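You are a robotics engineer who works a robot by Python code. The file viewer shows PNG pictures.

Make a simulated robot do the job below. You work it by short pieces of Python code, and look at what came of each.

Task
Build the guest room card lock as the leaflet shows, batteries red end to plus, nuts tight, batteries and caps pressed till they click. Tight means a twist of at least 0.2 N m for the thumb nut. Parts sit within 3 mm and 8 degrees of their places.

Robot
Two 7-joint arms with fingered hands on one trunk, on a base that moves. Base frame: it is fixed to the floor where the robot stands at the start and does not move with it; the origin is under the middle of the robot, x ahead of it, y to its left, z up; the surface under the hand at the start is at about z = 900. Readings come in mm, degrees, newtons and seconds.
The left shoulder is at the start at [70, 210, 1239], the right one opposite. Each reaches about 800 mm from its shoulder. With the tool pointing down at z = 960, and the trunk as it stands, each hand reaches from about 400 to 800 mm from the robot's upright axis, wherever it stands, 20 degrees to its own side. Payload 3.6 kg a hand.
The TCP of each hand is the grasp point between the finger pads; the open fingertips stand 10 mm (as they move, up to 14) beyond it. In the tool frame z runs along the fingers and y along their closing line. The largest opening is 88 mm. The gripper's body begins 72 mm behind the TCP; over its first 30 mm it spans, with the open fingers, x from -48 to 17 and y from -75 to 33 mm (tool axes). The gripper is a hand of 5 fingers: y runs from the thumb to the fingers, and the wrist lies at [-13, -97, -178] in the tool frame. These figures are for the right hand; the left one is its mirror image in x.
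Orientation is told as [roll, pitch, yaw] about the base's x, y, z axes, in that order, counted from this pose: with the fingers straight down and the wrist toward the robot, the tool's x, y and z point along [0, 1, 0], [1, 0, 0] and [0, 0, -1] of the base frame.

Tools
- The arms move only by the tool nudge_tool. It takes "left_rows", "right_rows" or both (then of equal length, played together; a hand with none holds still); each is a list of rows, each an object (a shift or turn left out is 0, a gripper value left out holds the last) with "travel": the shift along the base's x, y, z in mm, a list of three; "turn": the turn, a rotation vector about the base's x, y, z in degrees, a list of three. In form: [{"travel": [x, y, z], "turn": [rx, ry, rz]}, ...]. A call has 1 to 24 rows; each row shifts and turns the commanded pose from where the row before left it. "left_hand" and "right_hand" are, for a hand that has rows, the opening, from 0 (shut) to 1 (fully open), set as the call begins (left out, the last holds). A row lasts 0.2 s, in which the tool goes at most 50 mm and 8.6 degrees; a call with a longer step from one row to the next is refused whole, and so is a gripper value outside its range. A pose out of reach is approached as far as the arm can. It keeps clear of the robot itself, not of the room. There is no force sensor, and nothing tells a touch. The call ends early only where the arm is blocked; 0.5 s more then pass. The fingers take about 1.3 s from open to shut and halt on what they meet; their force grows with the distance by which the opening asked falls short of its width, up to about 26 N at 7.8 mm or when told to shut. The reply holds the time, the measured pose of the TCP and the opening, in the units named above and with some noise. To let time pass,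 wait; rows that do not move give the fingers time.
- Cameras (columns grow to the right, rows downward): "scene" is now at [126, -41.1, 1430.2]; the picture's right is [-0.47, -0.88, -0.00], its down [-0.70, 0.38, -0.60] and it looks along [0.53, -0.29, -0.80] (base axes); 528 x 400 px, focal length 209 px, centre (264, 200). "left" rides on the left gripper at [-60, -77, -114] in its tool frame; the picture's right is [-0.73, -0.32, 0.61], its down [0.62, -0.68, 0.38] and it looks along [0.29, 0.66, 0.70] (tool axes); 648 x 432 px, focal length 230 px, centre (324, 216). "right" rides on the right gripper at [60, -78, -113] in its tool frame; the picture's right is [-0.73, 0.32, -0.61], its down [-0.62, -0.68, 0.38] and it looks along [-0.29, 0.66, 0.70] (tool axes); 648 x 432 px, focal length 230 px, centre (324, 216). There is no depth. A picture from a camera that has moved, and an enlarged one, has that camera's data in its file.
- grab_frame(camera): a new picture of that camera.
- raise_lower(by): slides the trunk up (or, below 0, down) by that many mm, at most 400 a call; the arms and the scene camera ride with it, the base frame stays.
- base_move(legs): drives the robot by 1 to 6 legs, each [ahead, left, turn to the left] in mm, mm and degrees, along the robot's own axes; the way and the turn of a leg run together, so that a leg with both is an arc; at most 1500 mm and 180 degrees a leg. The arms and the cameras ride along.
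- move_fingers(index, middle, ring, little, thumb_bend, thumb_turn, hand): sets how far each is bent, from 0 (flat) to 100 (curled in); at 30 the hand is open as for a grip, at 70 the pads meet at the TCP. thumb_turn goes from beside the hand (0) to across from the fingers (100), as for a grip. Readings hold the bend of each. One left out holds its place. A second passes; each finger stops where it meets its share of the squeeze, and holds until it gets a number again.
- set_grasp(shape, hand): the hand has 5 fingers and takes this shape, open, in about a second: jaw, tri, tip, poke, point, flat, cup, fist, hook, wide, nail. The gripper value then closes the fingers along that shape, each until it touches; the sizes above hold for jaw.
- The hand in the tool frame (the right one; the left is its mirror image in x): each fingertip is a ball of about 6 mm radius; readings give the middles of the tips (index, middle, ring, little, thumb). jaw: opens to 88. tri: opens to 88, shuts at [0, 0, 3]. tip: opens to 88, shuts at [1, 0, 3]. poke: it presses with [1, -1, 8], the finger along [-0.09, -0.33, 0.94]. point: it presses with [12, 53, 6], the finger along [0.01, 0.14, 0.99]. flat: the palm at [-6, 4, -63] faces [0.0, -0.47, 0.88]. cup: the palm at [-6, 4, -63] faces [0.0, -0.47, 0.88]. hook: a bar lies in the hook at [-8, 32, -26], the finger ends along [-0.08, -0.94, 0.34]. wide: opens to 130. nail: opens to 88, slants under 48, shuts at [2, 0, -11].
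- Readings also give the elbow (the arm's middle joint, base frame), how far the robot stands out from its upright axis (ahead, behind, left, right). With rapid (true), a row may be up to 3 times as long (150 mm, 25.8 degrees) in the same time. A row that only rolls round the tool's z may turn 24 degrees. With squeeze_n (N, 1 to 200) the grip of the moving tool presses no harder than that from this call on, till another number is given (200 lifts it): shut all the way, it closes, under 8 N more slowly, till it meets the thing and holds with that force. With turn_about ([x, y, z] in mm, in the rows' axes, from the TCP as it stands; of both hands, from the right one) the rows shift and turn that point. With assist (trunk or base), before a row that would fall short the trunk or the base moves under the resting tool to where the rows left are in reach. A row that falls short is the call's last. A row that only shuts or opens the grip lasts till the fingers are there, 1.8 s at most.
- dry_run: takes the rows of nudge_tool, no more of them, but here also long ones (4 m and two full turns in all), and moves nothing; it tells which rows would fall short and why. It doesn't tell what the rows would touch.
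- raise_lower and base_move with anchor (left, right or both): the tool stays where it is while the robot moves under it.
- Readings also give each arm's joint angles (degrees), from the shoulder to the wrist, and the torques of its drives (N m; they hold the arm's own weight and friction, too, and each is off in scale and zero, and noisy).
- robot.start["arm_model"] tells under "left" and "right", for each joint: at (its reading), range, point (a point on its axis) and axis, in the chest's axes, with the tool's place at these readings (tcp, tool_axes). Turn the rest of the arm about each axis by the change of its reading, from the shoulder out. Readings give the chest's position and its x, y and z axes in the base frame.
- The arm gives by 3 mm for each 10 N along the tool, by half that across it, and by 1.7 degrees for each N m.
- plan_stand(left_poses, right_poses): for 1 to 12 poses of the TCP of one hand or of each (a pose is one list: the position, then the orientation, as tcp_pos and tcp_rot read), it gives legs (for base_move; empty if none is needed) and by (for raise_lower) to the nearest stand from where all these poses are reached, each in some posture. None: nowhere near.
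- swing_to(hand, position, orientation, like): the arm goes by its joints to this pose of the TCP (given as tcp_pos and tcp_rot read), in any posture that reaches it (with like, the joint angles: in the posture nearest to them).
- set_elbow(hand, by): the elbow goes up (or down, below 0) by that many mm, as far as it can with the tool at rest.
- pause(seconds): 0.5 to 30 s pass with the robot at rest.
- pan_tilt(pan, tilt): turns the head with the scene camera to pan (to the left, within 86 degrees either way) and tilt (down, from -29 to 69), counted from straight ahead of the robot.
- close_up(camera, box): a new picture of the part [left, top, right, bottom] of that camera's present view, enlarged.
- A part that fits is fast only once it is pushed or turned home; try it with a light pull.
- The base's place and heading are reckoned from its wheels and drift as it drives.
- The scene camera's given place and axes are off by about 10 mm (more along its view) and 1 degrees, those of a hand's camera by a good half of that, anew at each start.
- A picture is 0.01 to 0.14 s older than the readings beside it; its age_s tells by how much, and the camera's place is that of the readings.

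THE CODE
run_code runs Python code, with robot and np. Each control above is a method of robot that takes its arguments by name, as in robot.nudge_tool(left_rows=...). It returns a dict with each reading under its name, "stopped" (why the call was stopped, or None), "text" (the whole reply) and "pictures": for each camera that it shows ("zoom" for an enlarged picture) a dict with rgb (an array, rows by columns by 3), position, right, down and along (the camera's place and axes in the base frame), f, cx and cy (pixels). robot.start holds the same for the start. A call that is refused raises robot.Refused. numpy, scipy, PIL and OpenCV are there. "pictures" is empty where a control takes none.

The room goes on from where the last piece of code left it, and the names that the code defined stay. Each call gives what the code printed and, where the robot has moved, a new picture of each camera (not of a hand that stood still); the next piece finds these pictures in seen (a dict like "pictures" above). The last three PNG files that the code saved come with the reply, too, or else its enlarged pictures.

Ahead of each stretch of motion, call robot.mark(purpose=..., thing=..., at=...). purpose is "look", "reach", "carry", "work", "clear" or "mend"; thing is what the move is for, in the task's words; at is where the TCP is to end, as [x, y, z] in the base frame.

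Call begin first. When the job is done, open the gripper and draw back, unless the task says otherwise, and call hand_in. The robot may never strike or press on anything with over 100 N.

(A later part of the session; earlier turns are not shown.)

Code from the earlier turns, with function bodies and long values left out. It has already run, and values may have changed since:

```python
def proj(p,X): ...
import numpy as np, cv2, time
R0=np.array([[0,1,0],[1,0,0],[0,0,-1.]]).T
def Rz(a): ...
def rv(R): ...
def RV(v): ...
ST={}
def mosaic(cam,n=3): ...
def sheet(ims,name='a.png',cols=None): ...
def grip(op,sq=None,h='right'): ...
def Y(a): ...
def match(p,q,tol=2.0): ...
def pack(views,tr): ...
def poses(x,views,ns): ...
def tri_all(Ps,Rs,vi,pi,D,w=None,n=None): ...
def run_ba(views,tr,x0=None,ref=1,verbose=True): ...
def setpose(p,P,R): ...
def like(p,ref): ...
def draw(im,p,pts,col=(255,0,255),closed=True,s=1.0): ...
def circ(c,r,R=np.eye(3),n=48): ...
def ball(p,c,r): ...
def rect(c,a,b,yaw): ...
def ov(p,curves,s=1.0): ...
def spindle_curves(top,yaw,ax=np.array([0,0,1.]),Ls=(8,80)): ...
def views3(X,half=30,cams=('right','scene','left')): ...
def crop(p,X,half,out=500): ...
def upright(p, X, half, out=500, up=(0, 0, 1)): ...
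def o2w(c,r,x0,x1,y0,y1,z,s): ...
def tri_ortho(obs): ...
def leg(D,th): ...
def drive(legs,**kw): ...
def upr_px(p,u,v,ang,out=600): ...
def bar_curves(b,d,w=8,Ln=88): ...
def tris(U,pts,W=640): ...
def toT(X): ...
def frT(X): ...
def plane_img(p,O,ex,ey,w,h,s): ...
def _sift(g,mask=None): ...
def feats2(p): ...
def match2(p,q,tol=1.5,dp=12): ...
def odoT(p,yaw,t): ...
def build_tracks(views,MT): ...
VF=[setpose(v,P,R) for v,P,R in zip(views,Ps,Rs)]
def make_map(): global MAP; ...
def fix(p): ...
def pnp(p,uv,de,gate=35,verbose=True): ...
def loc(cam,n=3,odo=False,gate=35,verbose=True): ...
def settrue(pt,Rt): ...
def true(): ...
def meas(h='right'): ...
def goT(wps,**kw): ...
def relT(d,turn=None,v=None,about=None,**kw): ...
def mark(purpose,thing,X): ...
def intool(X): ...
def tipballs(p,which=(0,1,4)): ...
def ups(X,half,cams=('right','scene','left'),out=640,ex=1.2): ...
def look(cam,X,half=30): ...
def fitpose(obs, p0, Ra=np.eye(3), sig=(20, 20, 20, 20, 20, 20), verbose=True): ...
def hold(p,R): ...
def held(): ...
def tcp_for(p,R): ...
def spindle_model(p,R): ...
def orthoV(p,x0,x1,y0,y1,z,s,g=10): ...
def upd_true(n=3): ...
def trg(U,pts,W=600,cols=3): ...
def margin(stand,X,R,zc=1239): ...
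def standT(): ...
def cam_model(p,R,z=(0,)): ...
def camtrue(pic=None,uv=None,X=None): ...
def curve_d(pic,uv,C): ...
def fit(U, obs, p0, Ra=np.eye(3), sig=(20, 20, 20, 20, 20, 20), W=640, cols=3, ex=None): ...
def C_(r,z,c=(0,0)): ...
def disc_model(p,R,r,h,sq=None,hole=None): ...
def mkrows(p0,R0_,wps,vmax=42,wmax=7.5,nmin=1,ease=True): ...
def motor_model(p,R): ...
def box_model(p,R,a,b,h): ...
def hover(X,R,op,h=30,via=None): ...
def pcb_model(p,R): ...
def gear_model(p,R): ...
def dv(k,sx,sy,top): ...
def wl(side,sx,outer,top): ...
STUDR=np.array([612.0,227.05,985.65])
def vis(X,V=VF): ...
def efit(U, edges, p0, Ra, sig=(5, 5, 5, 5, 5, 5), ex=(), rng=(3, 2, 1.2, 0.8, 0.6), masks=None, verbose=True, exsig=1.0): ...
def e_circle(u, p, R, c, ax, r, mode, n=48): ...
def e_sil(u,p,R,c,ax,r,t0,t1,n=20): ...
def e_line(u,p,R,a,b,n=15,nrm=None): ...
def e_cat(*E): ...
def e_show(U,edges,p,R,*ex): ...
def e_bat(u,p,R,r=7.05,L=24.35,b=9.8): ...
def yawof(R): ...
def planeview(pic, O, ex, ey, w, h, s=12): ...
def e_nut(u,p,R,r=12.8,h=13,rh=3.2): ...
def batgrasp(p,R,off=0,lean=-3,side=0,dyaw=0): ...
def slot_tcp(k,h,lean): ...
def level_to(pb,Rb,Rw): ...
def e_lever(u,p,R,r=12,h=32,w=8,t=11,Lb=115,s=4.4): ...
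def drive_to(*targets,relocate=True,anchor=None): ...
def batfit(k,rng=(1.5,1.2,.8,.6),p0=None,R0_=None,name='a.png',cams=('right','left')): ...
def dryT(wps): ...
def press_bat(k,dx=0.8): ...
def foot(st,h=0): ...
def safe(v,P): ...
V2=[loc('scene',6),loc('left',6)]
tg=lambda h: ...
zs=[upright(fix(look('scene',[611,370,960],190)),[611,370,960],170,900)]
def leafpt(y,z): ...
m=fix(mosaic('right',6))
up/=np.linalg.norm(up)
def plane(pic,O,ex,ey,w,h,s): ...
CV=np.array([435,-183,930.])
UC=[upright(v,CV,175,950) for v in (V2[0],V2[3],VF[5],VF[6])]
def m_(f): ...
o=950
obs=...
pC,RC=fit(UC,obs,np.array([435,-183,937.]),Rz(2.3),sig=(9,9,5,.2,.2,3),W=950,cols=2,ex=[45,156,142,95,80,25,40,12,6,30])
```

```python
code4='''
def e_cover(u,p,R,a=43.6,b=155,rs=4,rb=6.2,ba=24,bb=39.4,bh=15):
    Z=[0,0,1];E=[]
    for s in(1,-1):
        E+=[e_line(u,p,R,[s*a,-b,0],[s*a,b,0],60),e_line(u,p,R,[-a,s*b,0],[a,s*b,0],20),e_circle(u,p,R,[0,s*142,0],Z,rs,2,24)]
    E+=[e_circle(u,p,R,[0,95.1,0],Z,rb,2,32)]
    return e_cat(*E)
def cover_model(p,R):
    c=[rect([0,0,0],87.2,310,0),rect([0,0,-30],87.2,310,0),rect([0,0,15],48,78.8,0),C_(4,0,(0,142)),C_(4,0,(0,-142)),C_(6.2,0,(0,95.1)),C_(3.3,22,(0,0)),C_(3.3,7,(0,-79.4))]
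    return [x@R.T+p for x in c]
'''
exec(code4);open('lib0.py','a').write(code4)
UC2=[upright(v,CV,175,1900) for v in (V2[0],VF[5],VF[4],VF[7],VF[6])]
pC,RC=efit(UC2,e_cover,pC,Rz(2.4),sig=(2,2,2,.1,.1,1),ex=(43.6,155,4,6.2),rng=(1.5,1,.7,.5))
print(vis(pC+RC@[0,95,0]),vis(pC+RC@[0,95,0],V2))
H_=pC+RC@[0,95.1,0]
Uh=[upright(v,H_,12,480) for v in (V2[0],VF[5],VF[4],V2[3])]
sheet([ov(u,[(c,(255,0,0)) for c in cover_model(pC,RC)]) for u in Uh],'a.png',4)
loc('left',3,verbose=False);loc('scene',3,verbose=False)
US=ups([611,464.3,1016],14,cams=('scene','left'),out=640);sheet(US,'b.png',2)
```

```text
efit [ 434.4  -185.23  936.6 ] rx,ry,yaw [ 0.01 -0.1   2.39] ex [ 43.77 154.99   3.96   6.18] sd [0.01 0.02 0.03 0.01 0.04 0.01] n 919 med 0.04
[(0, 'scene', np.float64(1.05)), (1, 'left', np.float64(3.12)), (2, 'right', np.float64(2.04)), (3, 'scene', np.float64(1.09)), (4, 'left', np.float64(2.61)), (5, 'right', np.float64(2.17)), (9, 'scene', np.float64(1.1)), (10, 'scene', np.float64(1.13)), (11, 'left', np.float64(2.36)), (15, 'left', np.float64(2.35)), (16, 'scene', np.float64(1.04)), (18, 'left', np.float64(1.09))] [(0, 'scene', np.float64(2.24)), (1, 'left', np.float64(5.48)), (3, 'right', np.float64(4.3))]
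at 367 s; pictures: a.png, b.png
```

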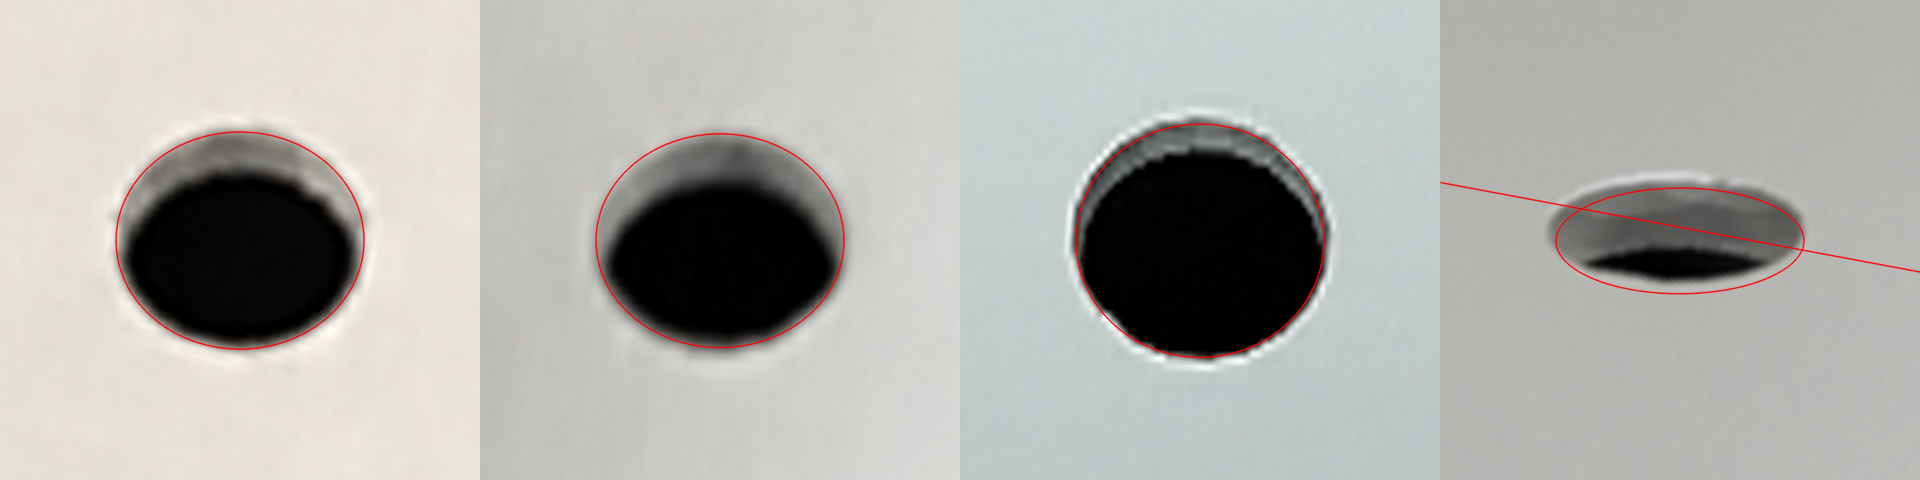

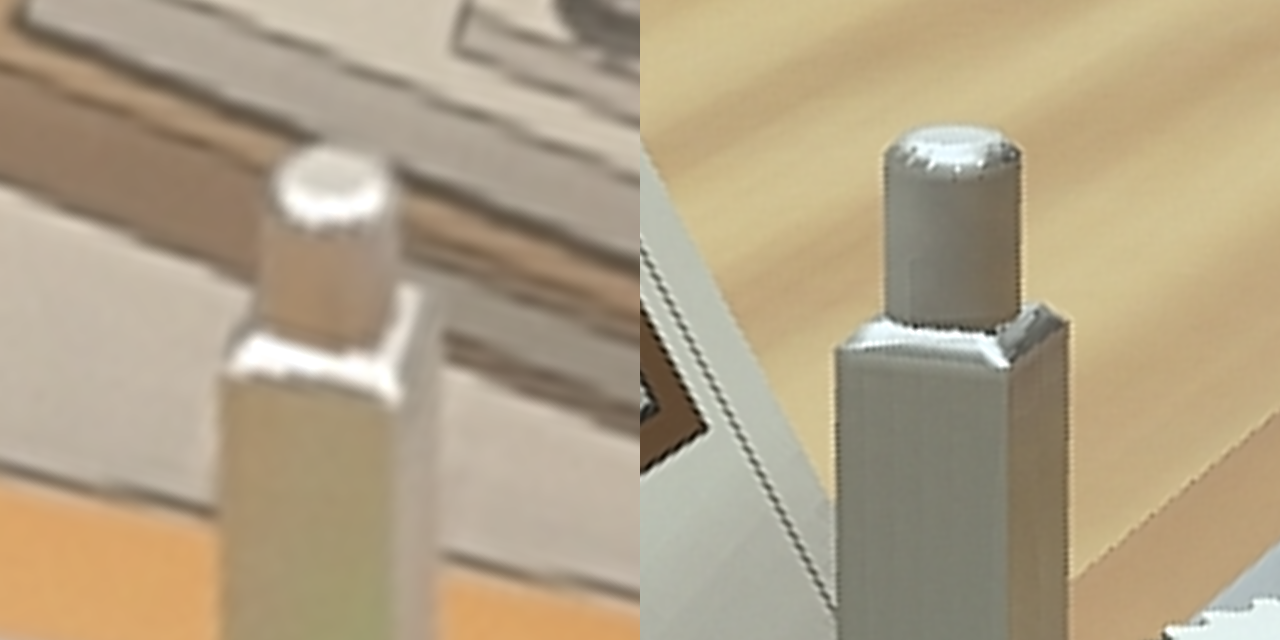

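```python
SPT,_=trg(US,[(332,182),(953,140)],640,2);print(SPT,_)
STUDL=np.array([610.8,511.0,985.65]);COV=np.array([611.4,369.03,977.8]);RCOV=Rz(0.24)
RG=Y(2.39);G=pC+[0,0,11.0]+RG[:,1]*0.5
print(margin(standT(),G,RG),margin(standT(),COV+[0,0,11],Y(0)),margin(standT(),COV+[0,0,105],Y(0)))
mark('reach','cover',G)
hover(G,RG,0.70,h=24,via=[(np.array([470,-110,1025.]),Y(2),45)])
camtrue()
U=ups(pC,120,cams=('right','scene'),out=940)
p2,R2=efit(U[:1],e_cover,pC,RC,sig=(4,4,.3,.1,.1,1),rng=(4,3,2,1.2,.8))
print(ST['right_fingertips'])
sheet([ov(u,[(c,(255,0,0)) for c in cover_model(p2,R2)]) for u in U],'a.png',2)
```

```text
[ 611.43  463.87 1023.9 ] 0.08
(44, [73, 96, -96, 99, 88, -30, 1]) (25, [101, 4, -120, 78, 67, -56, 88]) (23, [114, 4, -120, 80, 81, -57, 81])
t=370.9 aim [ 434.9  -185.21  971.6 ] meas-aim [ 2.03  0.4  -0.5 ] [-0.1  -0.1   0.13] w 60.7 q [ 104   99 -118  101   85  -40    0]
 camtrue-aim [ 0.96  0.72 -0.34] [-0.16 -0.2   0.14]
efit [ 434.23 -185.45  936.91] rx,ry,yaw [ 0.07 -0.27  2.39] ex [] sd [0.04 0.07 0.1  0.05 0.08 0.03] n 155 med 0.07
[[7.0, 36.5, 3.5], [-7.3, 36.6, 3.1], [-20.9, -5.7, -47.3], [-29.5, -7.0, -51.4], [-0.1, -36.7, 2.2]]
at 371 s; pictures: scene, right, a.png
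```

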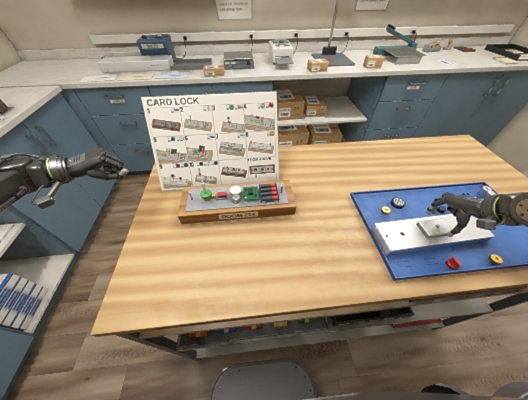

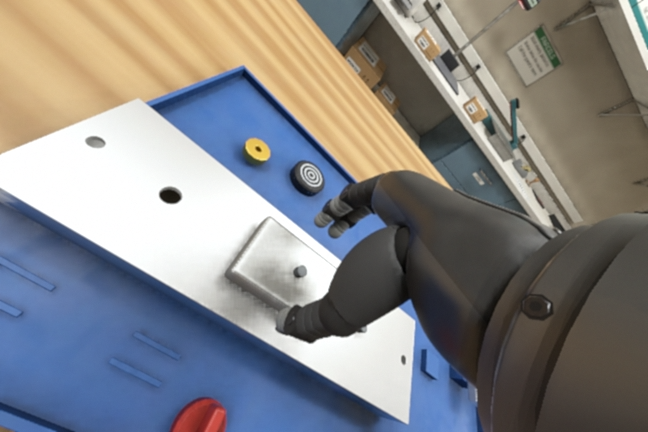

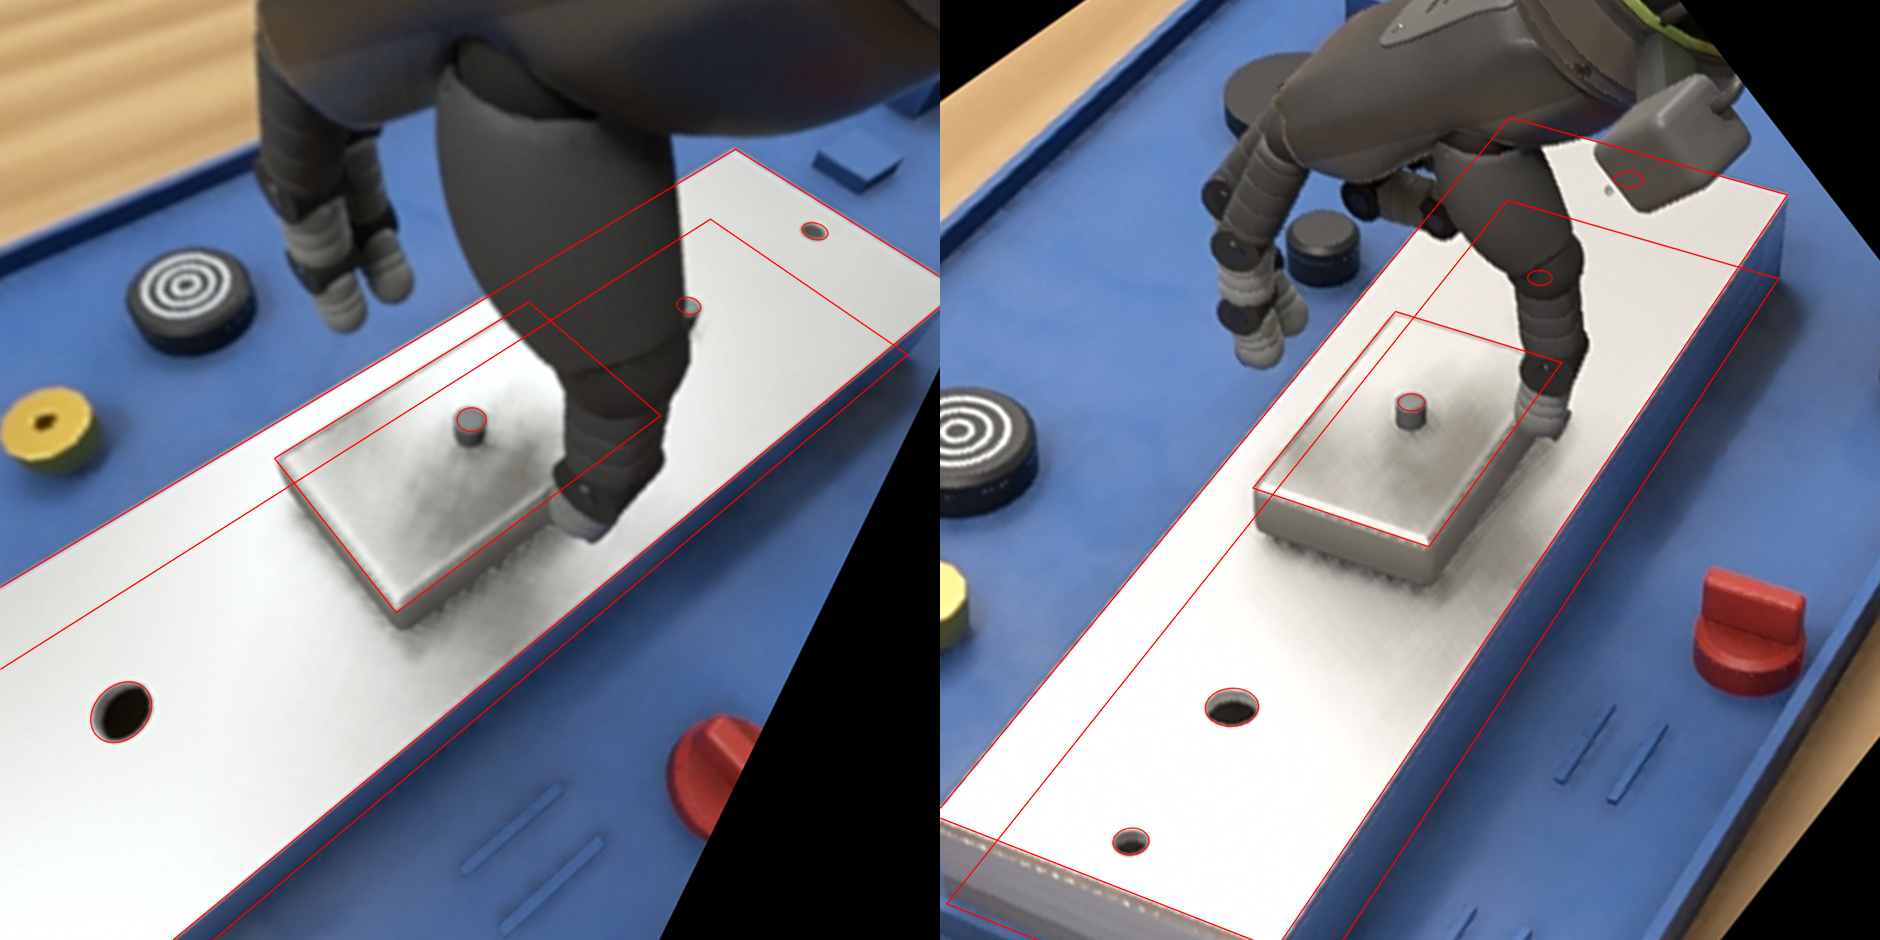

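```python
G=p2+[0,0,11.0]+RG[:,1]*0.2
goT([(G+[0,0,12],RG,6),(G+[0,0,3],RG,4.5),(G,RG,1.5)])
camtrue();print(intool(p2))
grip(0,16)
mark('carry','cover',COV+[0,0,11])
hold(p2,RC)
p,R=true();goT([(p+[0,0,6],R,2),(p+[0,-1,16],R,5),(p+[0,-2,32],R,8)])
def coverfit(rng=(3,2,1.2,.8,.5),cams=('right','scene'),use=(0,),half=150,name='a.png',masks=None):
    pg,Rg=held();U=[]
    for c in cams:
        U.append(upright(fix(mosaic(c,4)) if c=='right' else fix(look(c,pg,half*1.2)),pg+Rg@[0,25 if c=='right' else 0,0],half*(1.15 if c=='right' else 1.1),1280))
    p,R=efit([U[i] for i in use],e_cover,pg,Rg,sig=(3,3,3,3,3,3),rng=rng,masks=masks)
    sheet([cv2.resize(ov(u,[(c,(255,0,0)) for c in cover_model(p,R)]),None,fx=1900/1280/max(2,len(U)),fy=1900/1280/max(2,len(U)),interpolation=cv2.INTER_AREA) for u in U],name,len(U))
    print('in tool',intool(p),rv(true()[1].T@R@R0));globals()['UCV']=U;return p,R
camtrue();pc,Rc=coverfit()
print(ST['right_fingertips'])
```

```text
t=372.7 aim [ 434.43 -185.45  947.91] meas-aim [-1.62 -0.6   0.89] [-0.1  -0.1   0.13] w 60.7 q [ 102   98 -120  100   85  -35   -1]
 camtrue-aim [-1.09 -0.56 -0.04] [-0.09 -0.12  0.16]
[ 0.53  0.89 10.96]
grip w 42.6 tips [[6.6, 29.5, 3.0], [-6.8, 29.3, 3.4], [-20.8, -6.5, -51.2], [-30.1, -7.3, -56.0], [0.2, -28.8, 3.5]] err [-1.59  0.79  0.24]
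t=376.7 aim [ 433.34 -188.    979.87] meas-aim [ 0.58  0.01 -0.97] [ 0.09  0.02 -0.03] w 41.9 q [ 103  100 -115  102   86  -41   -1]
 camtrue-aim [ 0.3   0.33 -1.  ] [ 0.04  0.04 -0.08]
efit [ 434.36 -187.28  966.43] rx,ry,yaw [-0.27 -0.2   2.17] ex [] sd [0.03 0.07 0.05 0.03 0.08 0.02] n 205 med 0.02
in tool [ 0.38  0.72 12.44] [-0.13 -0.23  0.3 ]
[[6.6, 29.5, 3.0], [-6.8, 29.3, 3.4], [-21.3, -3.5, -55.1], [-30.6, -4.9, -58.5], [0.2, -28.2, 1.6]]
at 377 s; pictures: scene, right, a.png
```

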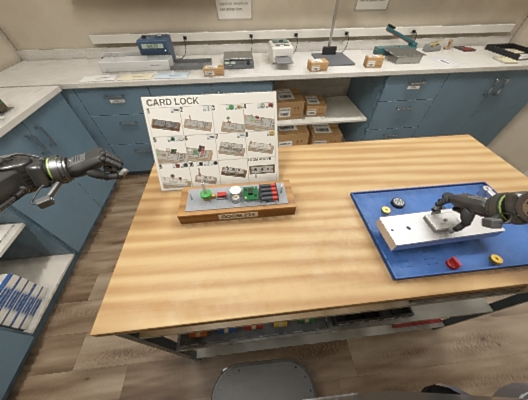

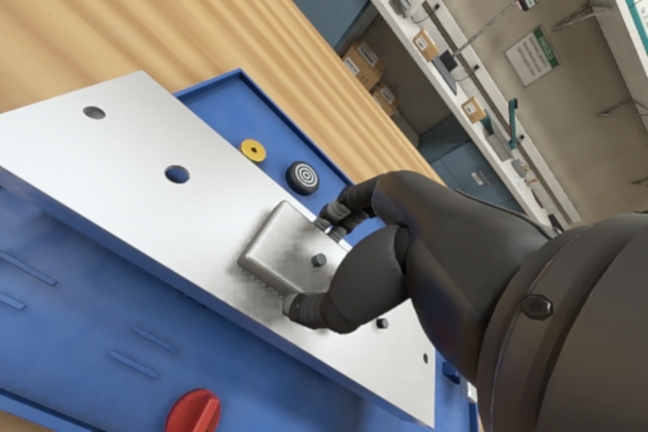

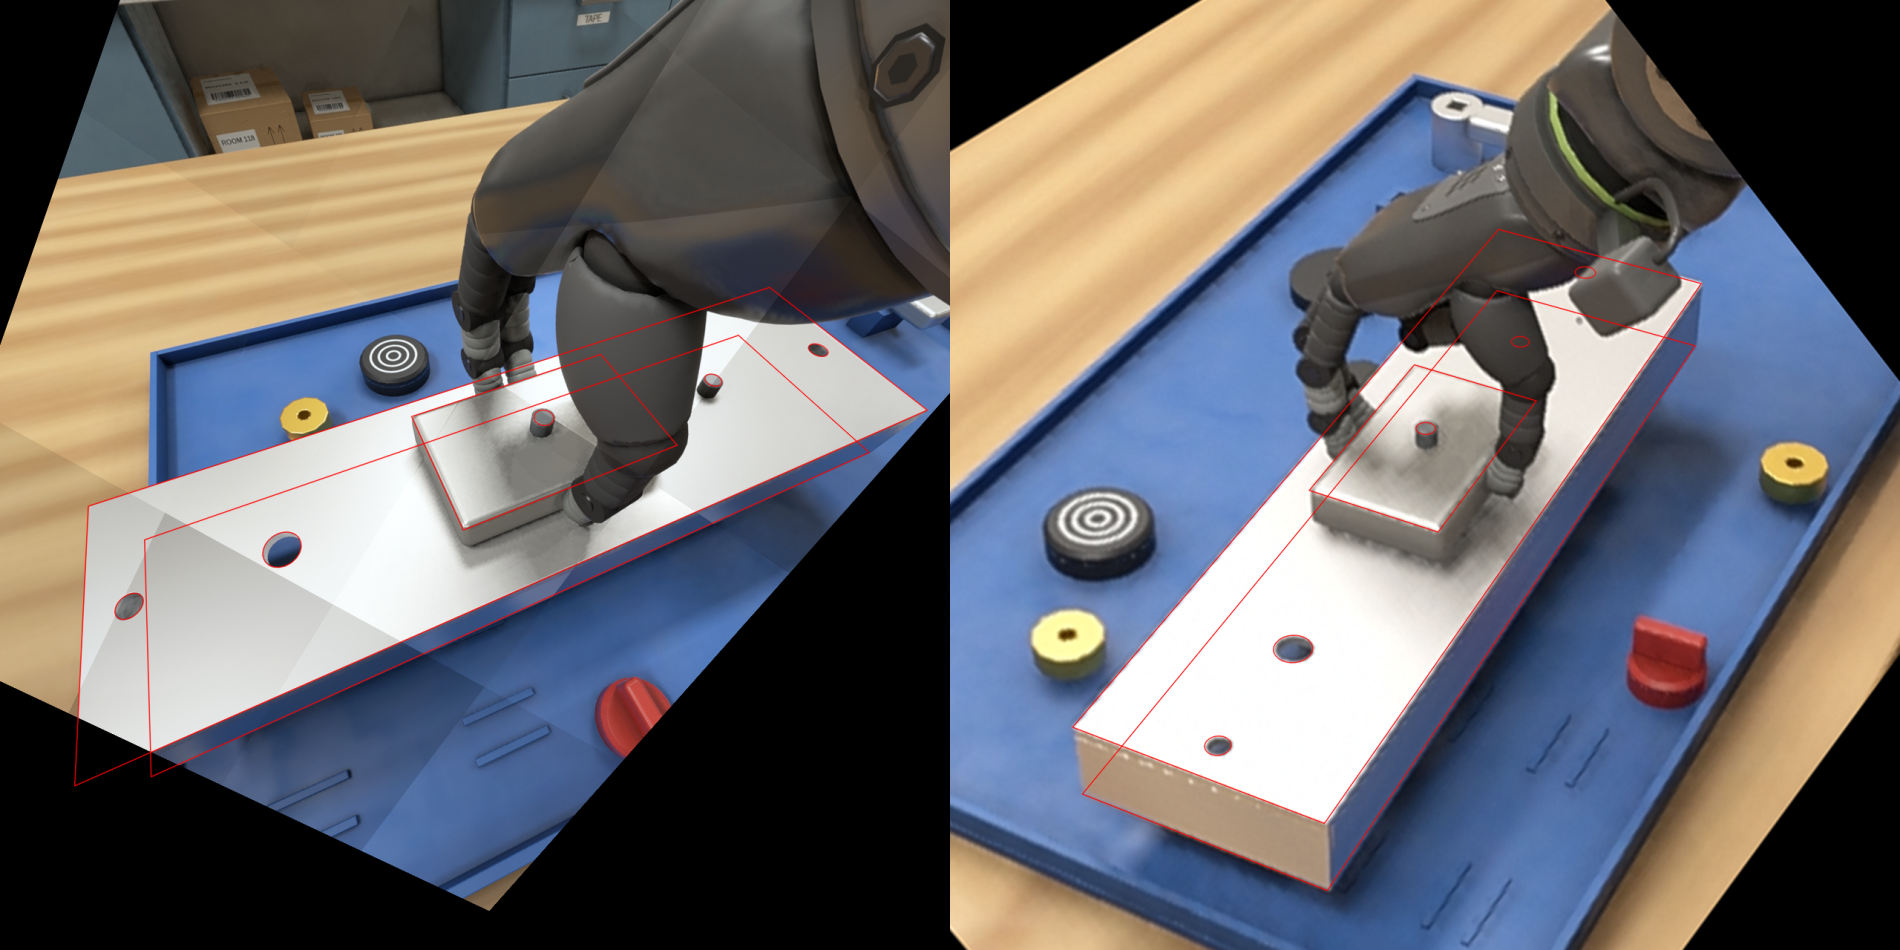

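```python
hold(pc,Rc)
def ct(x,y,z): return tcp_for([x,y,z],RCOV)
P0,R_=ct(COV[0],COV[1],0)
goT([(np.array([460,-120,1025.]),Y(2),28),(np.array([545,80,1075.]),R_,36),(P0+[-6,-45,1074],R_,36),(P0+[0,-10,1072],R_,18),(P0+[0,0,1064],R_,12),(P0+[0,0,1046],R_,9),(P0+[0,0,1036],R_,4)],wmax=8.4)
upd_true(3);loc('left',2);loc('scene',2)
pc,Rc=coverfit(cams=('right','scene','left'))
print('hole-spindle',pc+Rc@[0,95.1,0]-SPT,'L',pc+Rc@[0,142,0]-STUDL,'R',pc+Rc@[0,-142,0]-STUDR)
```

```text
t=383.8 aim [ 610.71  368.6  1048.44] meas-aim [-0.23 -1.09 -0.64] [ 0.37  0.07 -0.22] w 41.3 q [ 100   10 -106   82   65  -67   80]
 loc right n 756 / 1004 near 587 d [-0.18  0.31  0.45] [ 0.   -0.07  0.08] sd 0.05
 true-aim [ 0.97 -0.07  0.82] [ 0.4   0.07 -0.18]
 loc left n 486 / 679 near 472 d [ 0.2  -0.12 -0.26] [-0.03 -0.03  0.03] sd 0.12
 loc scene n 515 / 666 near 0 d [0.13 0.31 0.02] [0.01 0.   0.02] sd 0.15
efit [ 612.4   368.83 1035.69] rx,ry,yaw [-0.39 -0.06 -0.08] ex [] sd [0.03 0.07 0.04 0.03 0.08 0.02] n 200 med 0.03
in tool [ 0.15  0.77 13.57] [-0.25 -1.02  0.44]
hole-spindle [ 1.11  0.05 11.14] L [ 1.8  -0.18 49.07] R [ 0.2  -0.22 51.  ]
at 384 s; pictures: scene, right, a.png
```

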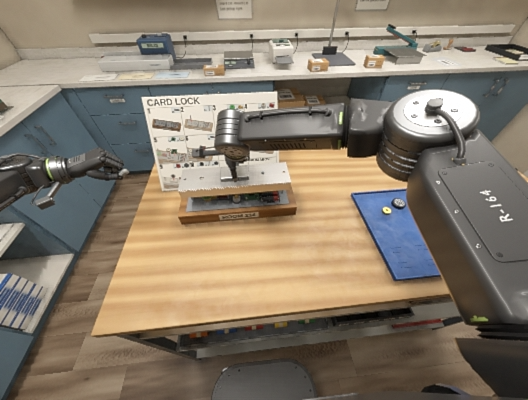

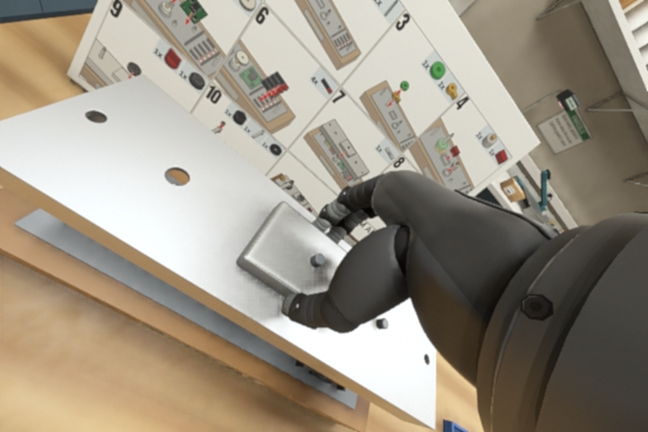

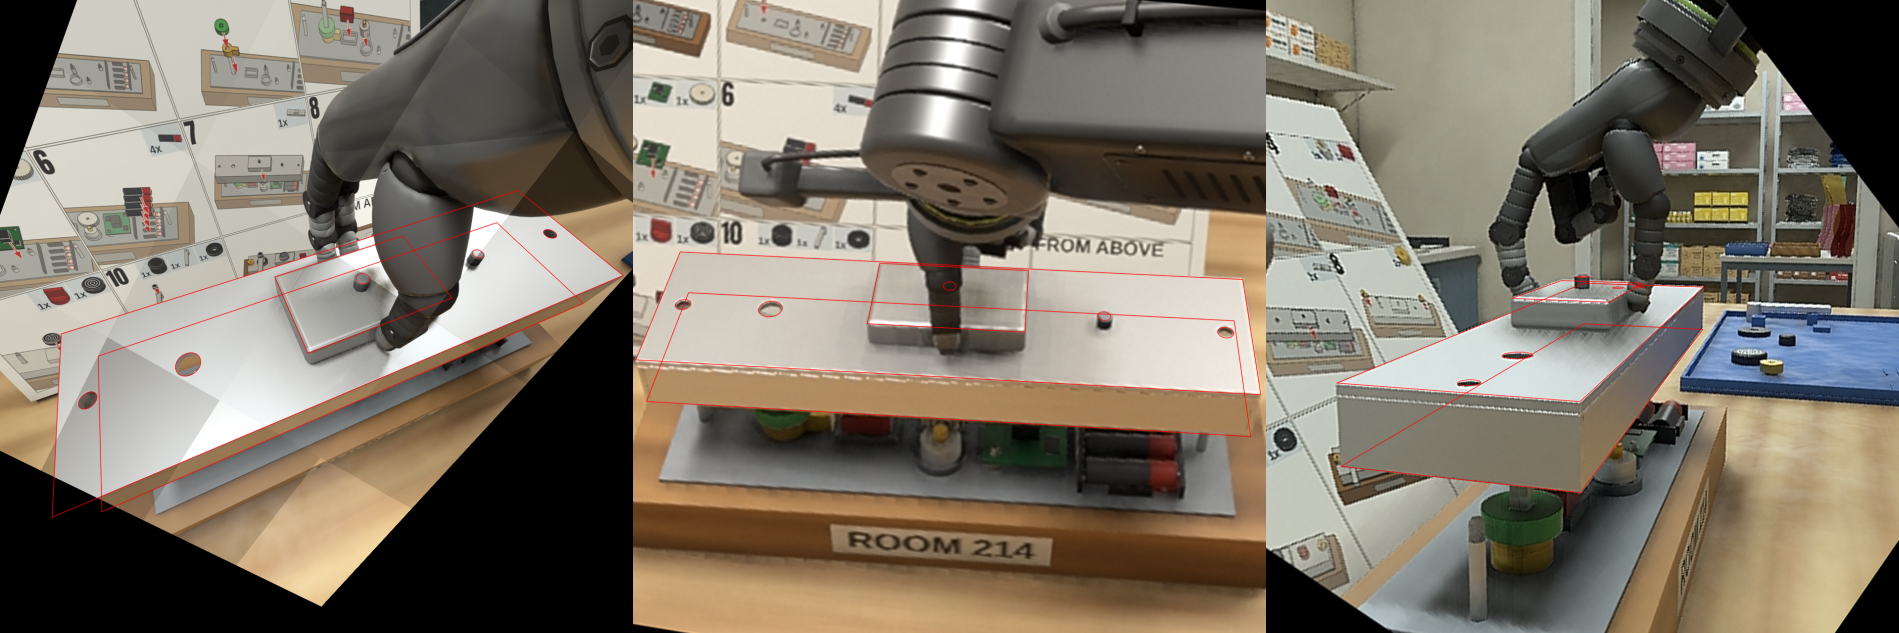

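```python
hold(pc,Rc)
P0,R_=ct(COV[0]+0.2,COV[1],0)
goT([(P0+[0,0,1030],R_,2.9),(P0+[0,0,1020],R_,3.4)])
upd_true(2);loc('left',2,verbose=False);loc('scene',2,verbose=False)
pc,Rc=coverfit(cams=('right','scene'),rng=(2,1.2,.8,.5))
print('hole-spindle',pc+Rc@[0,95.1,0]-SPT,'L',pc+Rc@[0,142,0]-STUDL,'R',pc+Rc@[0,-142,0]-STUDR)
sheet(ups(pc+Rc@[0,95.1,0],14),'b.png',3)
```

```text
t=385.2 aim [ 610.9   368.63 1033.57] meas-aim [-0.22  0.43 -0.57] [-0.42  0.05  0.03] w 41.2 q [  99   10 -106   82   63  -66   81]
 loc right n 778 / 971 near 706 d [ 1.32 -1.63 -0.14] [0.08 0.06 0.08] sd 0.07
 true-aim [-1.07  0.47  0.52] [-0.46  0.05  0.13]
efit [ 610.48  369.6  1020.51] rx,ry,yaw [-0.15 -0.01  0.01] ex [] sd [0.03 0.07 0.04 0.03 0.08 0.02] n 203 med 0.03
in tool [ 0.36  0.74 13.58] [-0.31 -0.71  0.81]
hole-spindle [-0.96  0.83 -3.64] L [-0.34  0.6  34.49] R [-1.5   0.55 35.23]
at 385 s; pictures: scene, right, a.png, b.png
```

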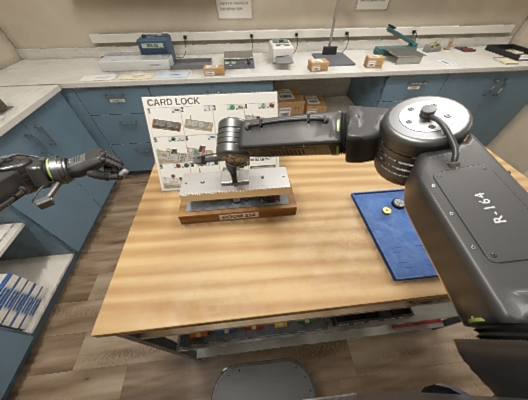

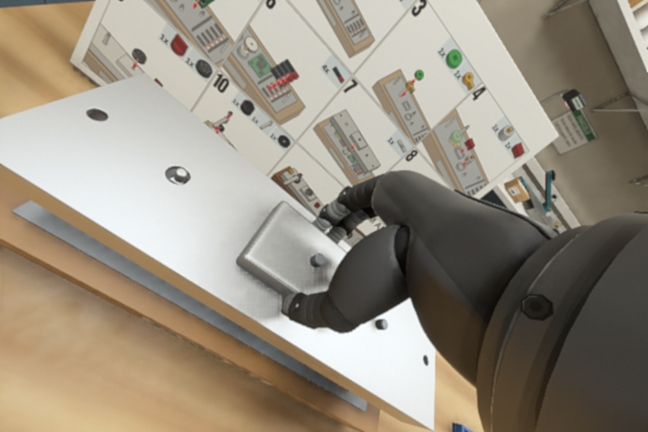

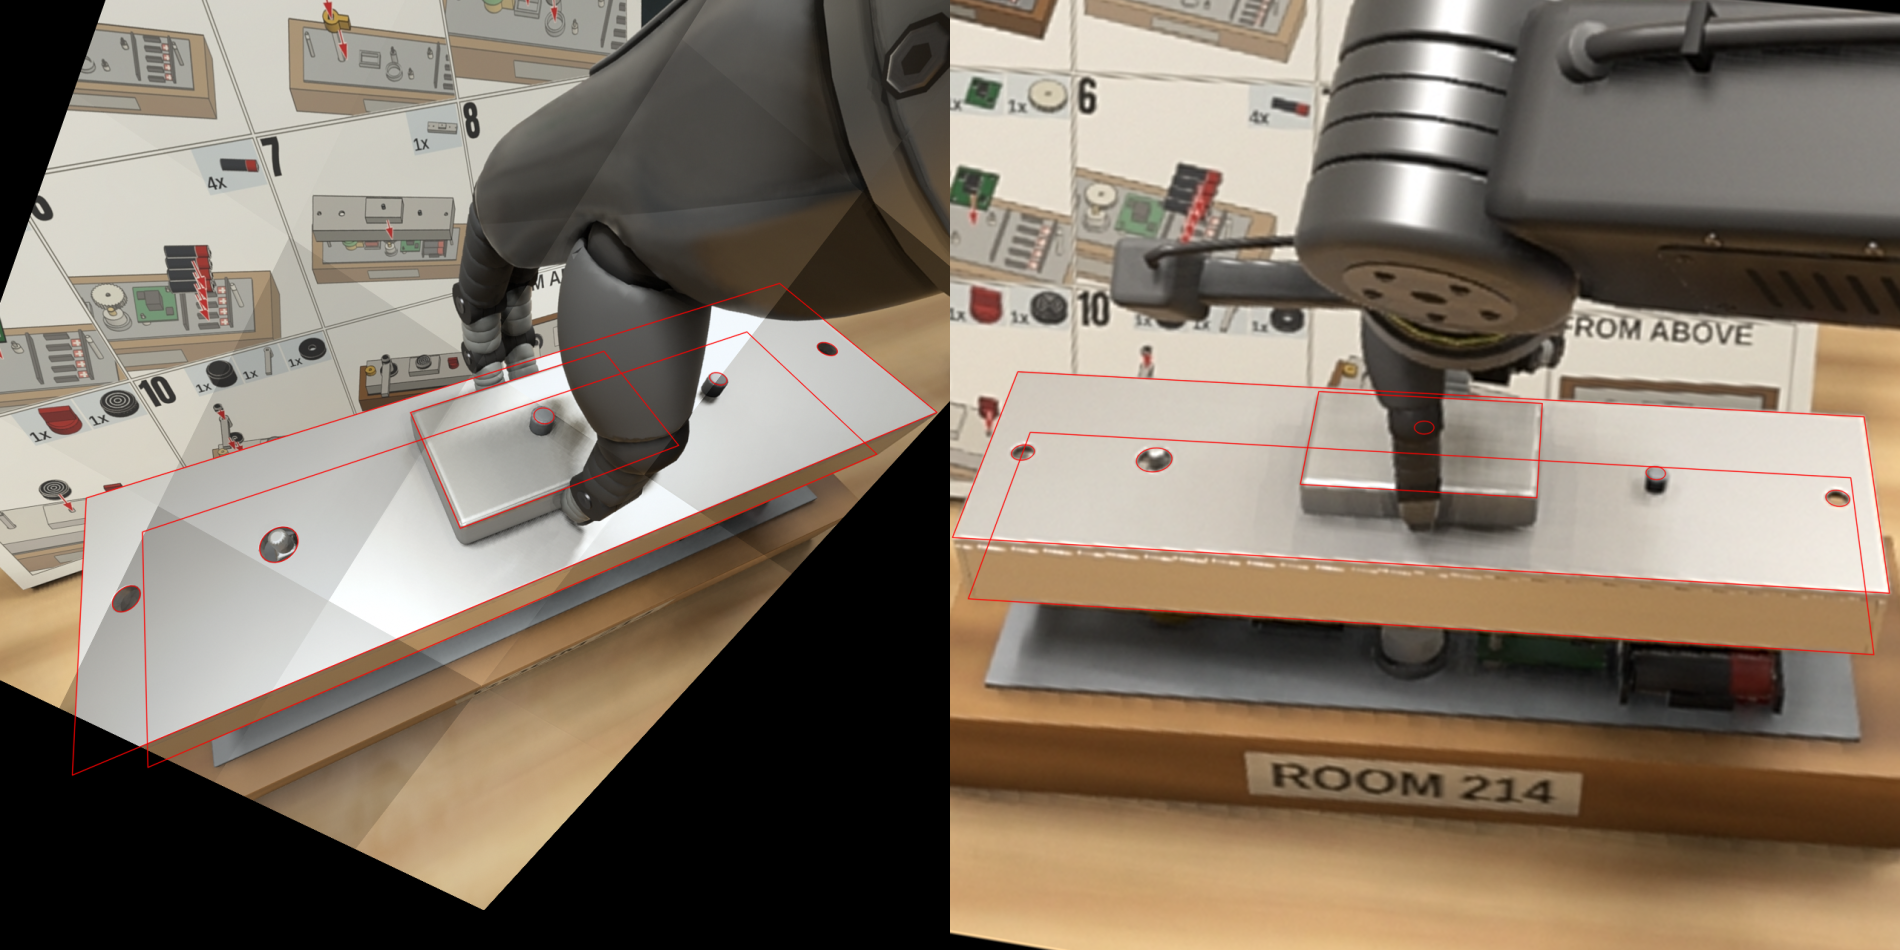

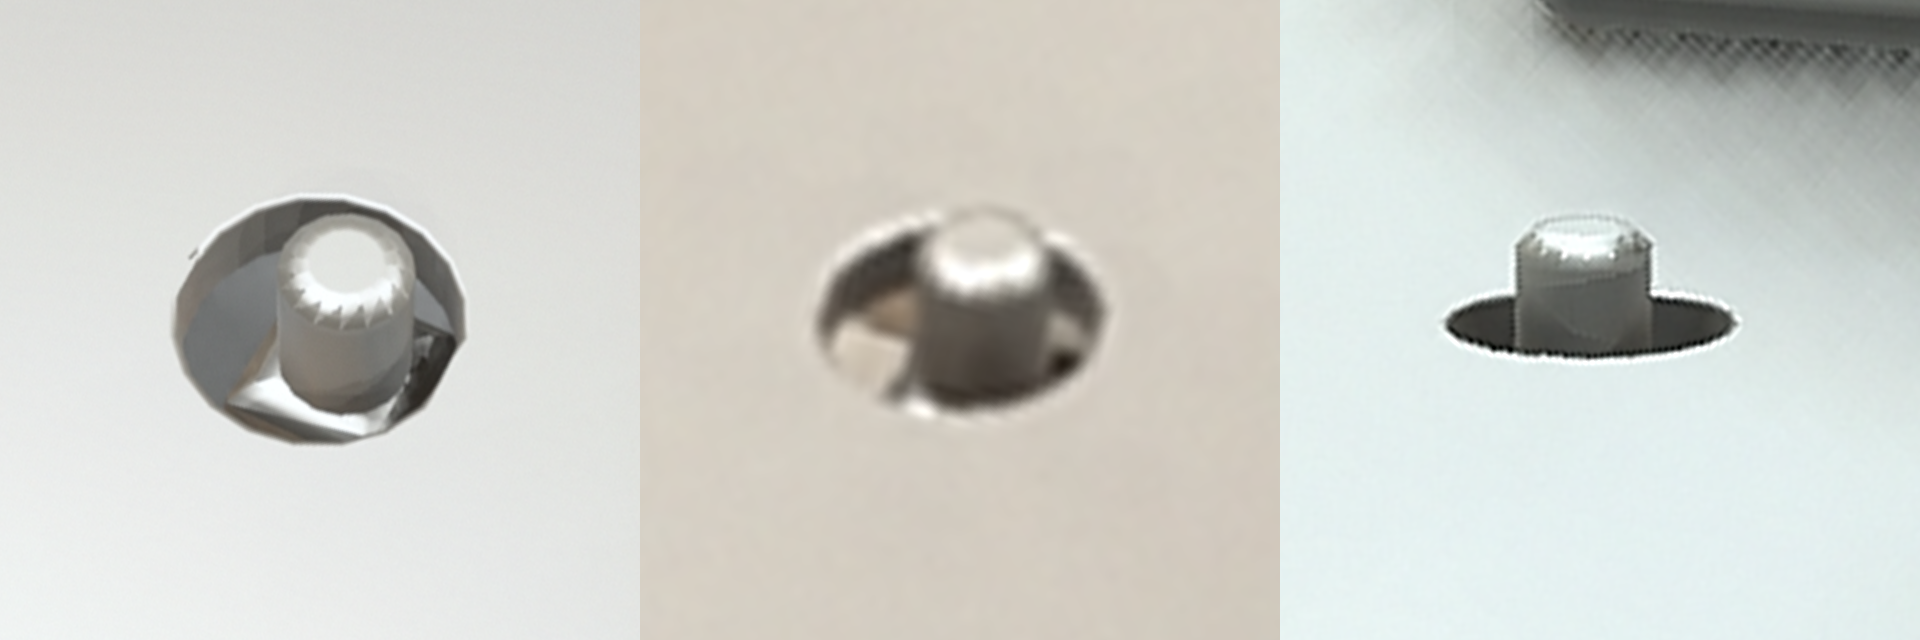

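```python
hold(pc,Rc)
P0,R_=ct(COV[0]+0.1,COV[1]-0.1,0)
goT([(P0+[0,0,1019],R_,1.0),(P0+[0,0,1009],R_,2.0)])
upd_true(2)
pc,Rc=coverfit(cams=('right','scene'),rng=(3,2,1.2,.8,.5))
print('hole-spindle',pc+Rc@[0,95.1,0]-SPT,'L',pc+Rc@[0,142,0]-STUDL,'R',pc+Rc@[0,-142,0]-STUDR)
sheet(ups(pc+Rc@[0,95.1,4],16),'b.png',3)
```

```text
t=387.1 aim [ 610.85  368.39 1022.58] meas-aim [ 0.76 -0.16 -0.78] [ 0.28  0.2  -0.13] w 41.2 q [  98   10 -108   82   63  -64   82]
 loc right n 760 / 948 near 707 d [-0.05  0.33  0.56] [ 0.03 -0.02  0.06] sd 0.07
 true-aim [0.54 0.63 0.38] [ 0.25  0.02 -0.19]
efit [ 612.01  369.4  1009.34] rx,ry,yaw [0.14 0.18 0.49] ex [] sd [0.03 0.07 0.04 0.03 0.08 0.02] n 200 med 0.03
in tool [ 0.14  0.71 13.62] [-0.14 -0.82  0.38]
hole-spindle [ -0.22   0.63 -14.33] L [ 0.01  0.4  24.03] R [ 1.22  0.36 23.35]
at 387 s; pictures: scene, right, a.png, b.png
```

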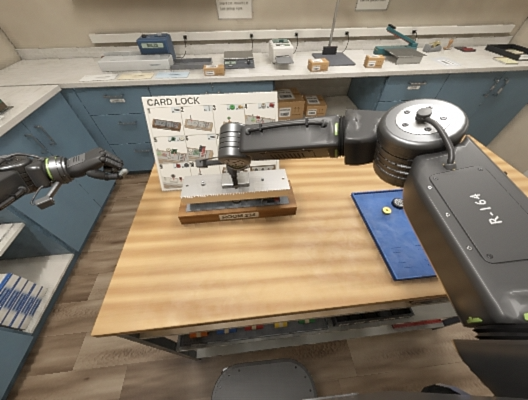

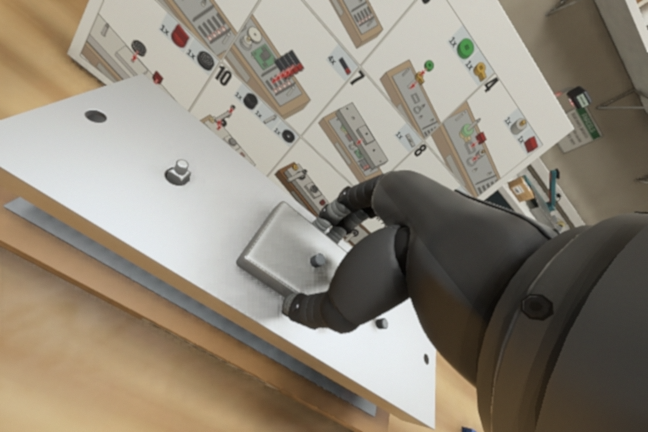

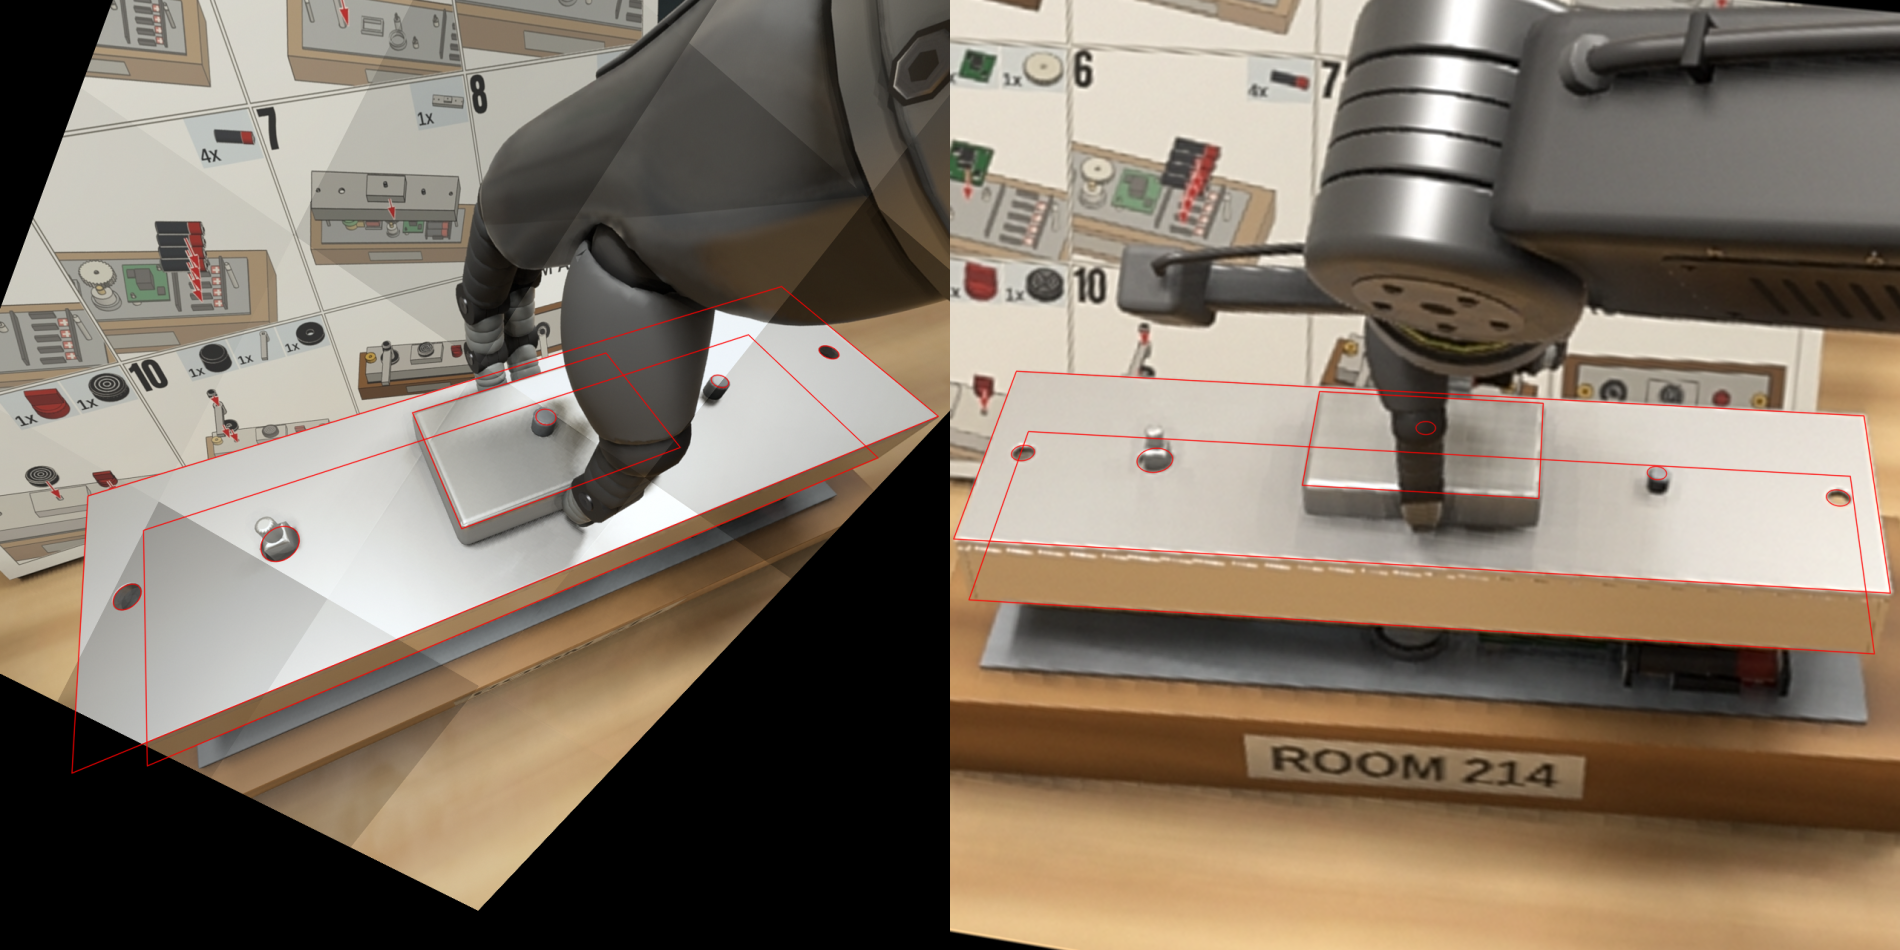

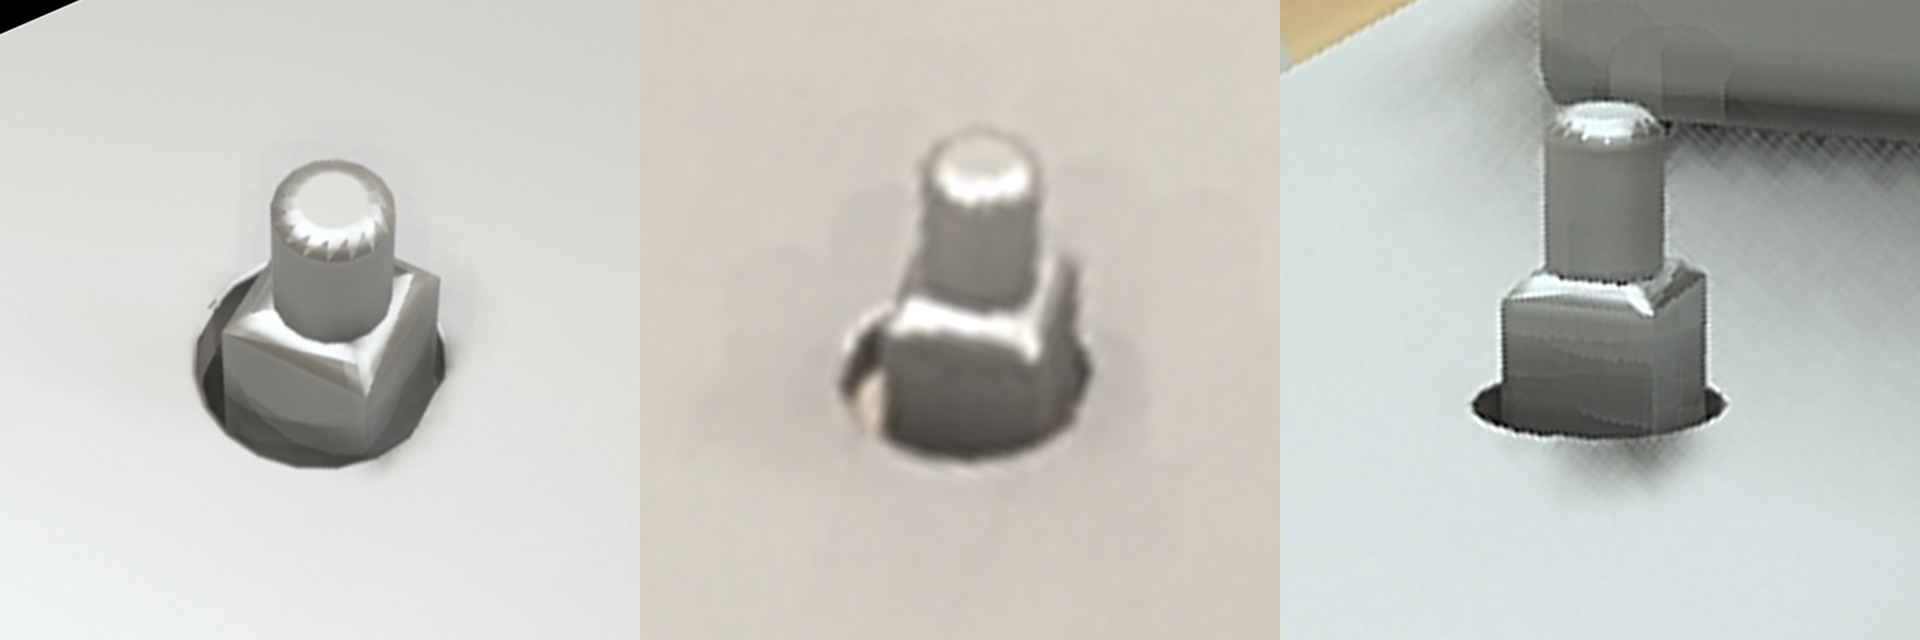

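```python
p,R=true();Q_=RV(0.5*rv(RCOV@Rc.T));d=0.5*(COV-pc);d[2]=0
pn=pc+Q_@(p-pc)+d
goT([(pn+[0,0,997-pc[2]],Q_@R,3.2),(pn+[0,0,990.3-pc[2]],Q_@R,2.3)])
hold(pc+d+[0,0,990.3-pc[2]],Q_@Rc)
upd_true(2)
pc,Rc=coverfit(cams=('right','scene'),rng=(2,1.2,.8,.5))
print('L',pc+Rc@[0,142,0]-STUDL,'R',pc+Rc@[0,-142,0]-STUDR)
Uh=ups(pc+Rc@[0,142,0],10,cams=('right','scene'),out=480)+ups(pc+Rc@[0,-142,0],10,cams=('right','scene'),out=480)
sheet([ov(u,[(circ(s,2,np.eye(3)),(255,0,0)) for s in (STUDL,STUDR)]) for u in Uh],'b.png',4)
```

```text
t=388.9 aim [ 611.06  368.85 1003.92] meas-aim [-0.26 -1.34 -0.22] [0.1  0.27 0.18] w 41.2 q [  96   10 -109   81   61  -63   83]
 loc right n 792 / 964 near 767 d [-0.36  0.17  0.8 ] [-0.01 -0.01  0.03] sd 0.08
 true-aim [-0.53 -0.84  0.43] [0.11 0.1  0.11]
efit [611.16 368.35 990.64] rx,ry,yaw [0.07 0.15 0.54] ex [] sd [0.03 0.07 0.04 0.03 0.08 0.02] n 197 med 0.03
in tool [ 0.09  0.72 13.71] [-0.18 -0.94  0.31]
L [-0.96 -0.66  5.16] R [ 0.49 -0.7   4.81]
at 389 s; pictures: scene, right, a.png, b.png
```

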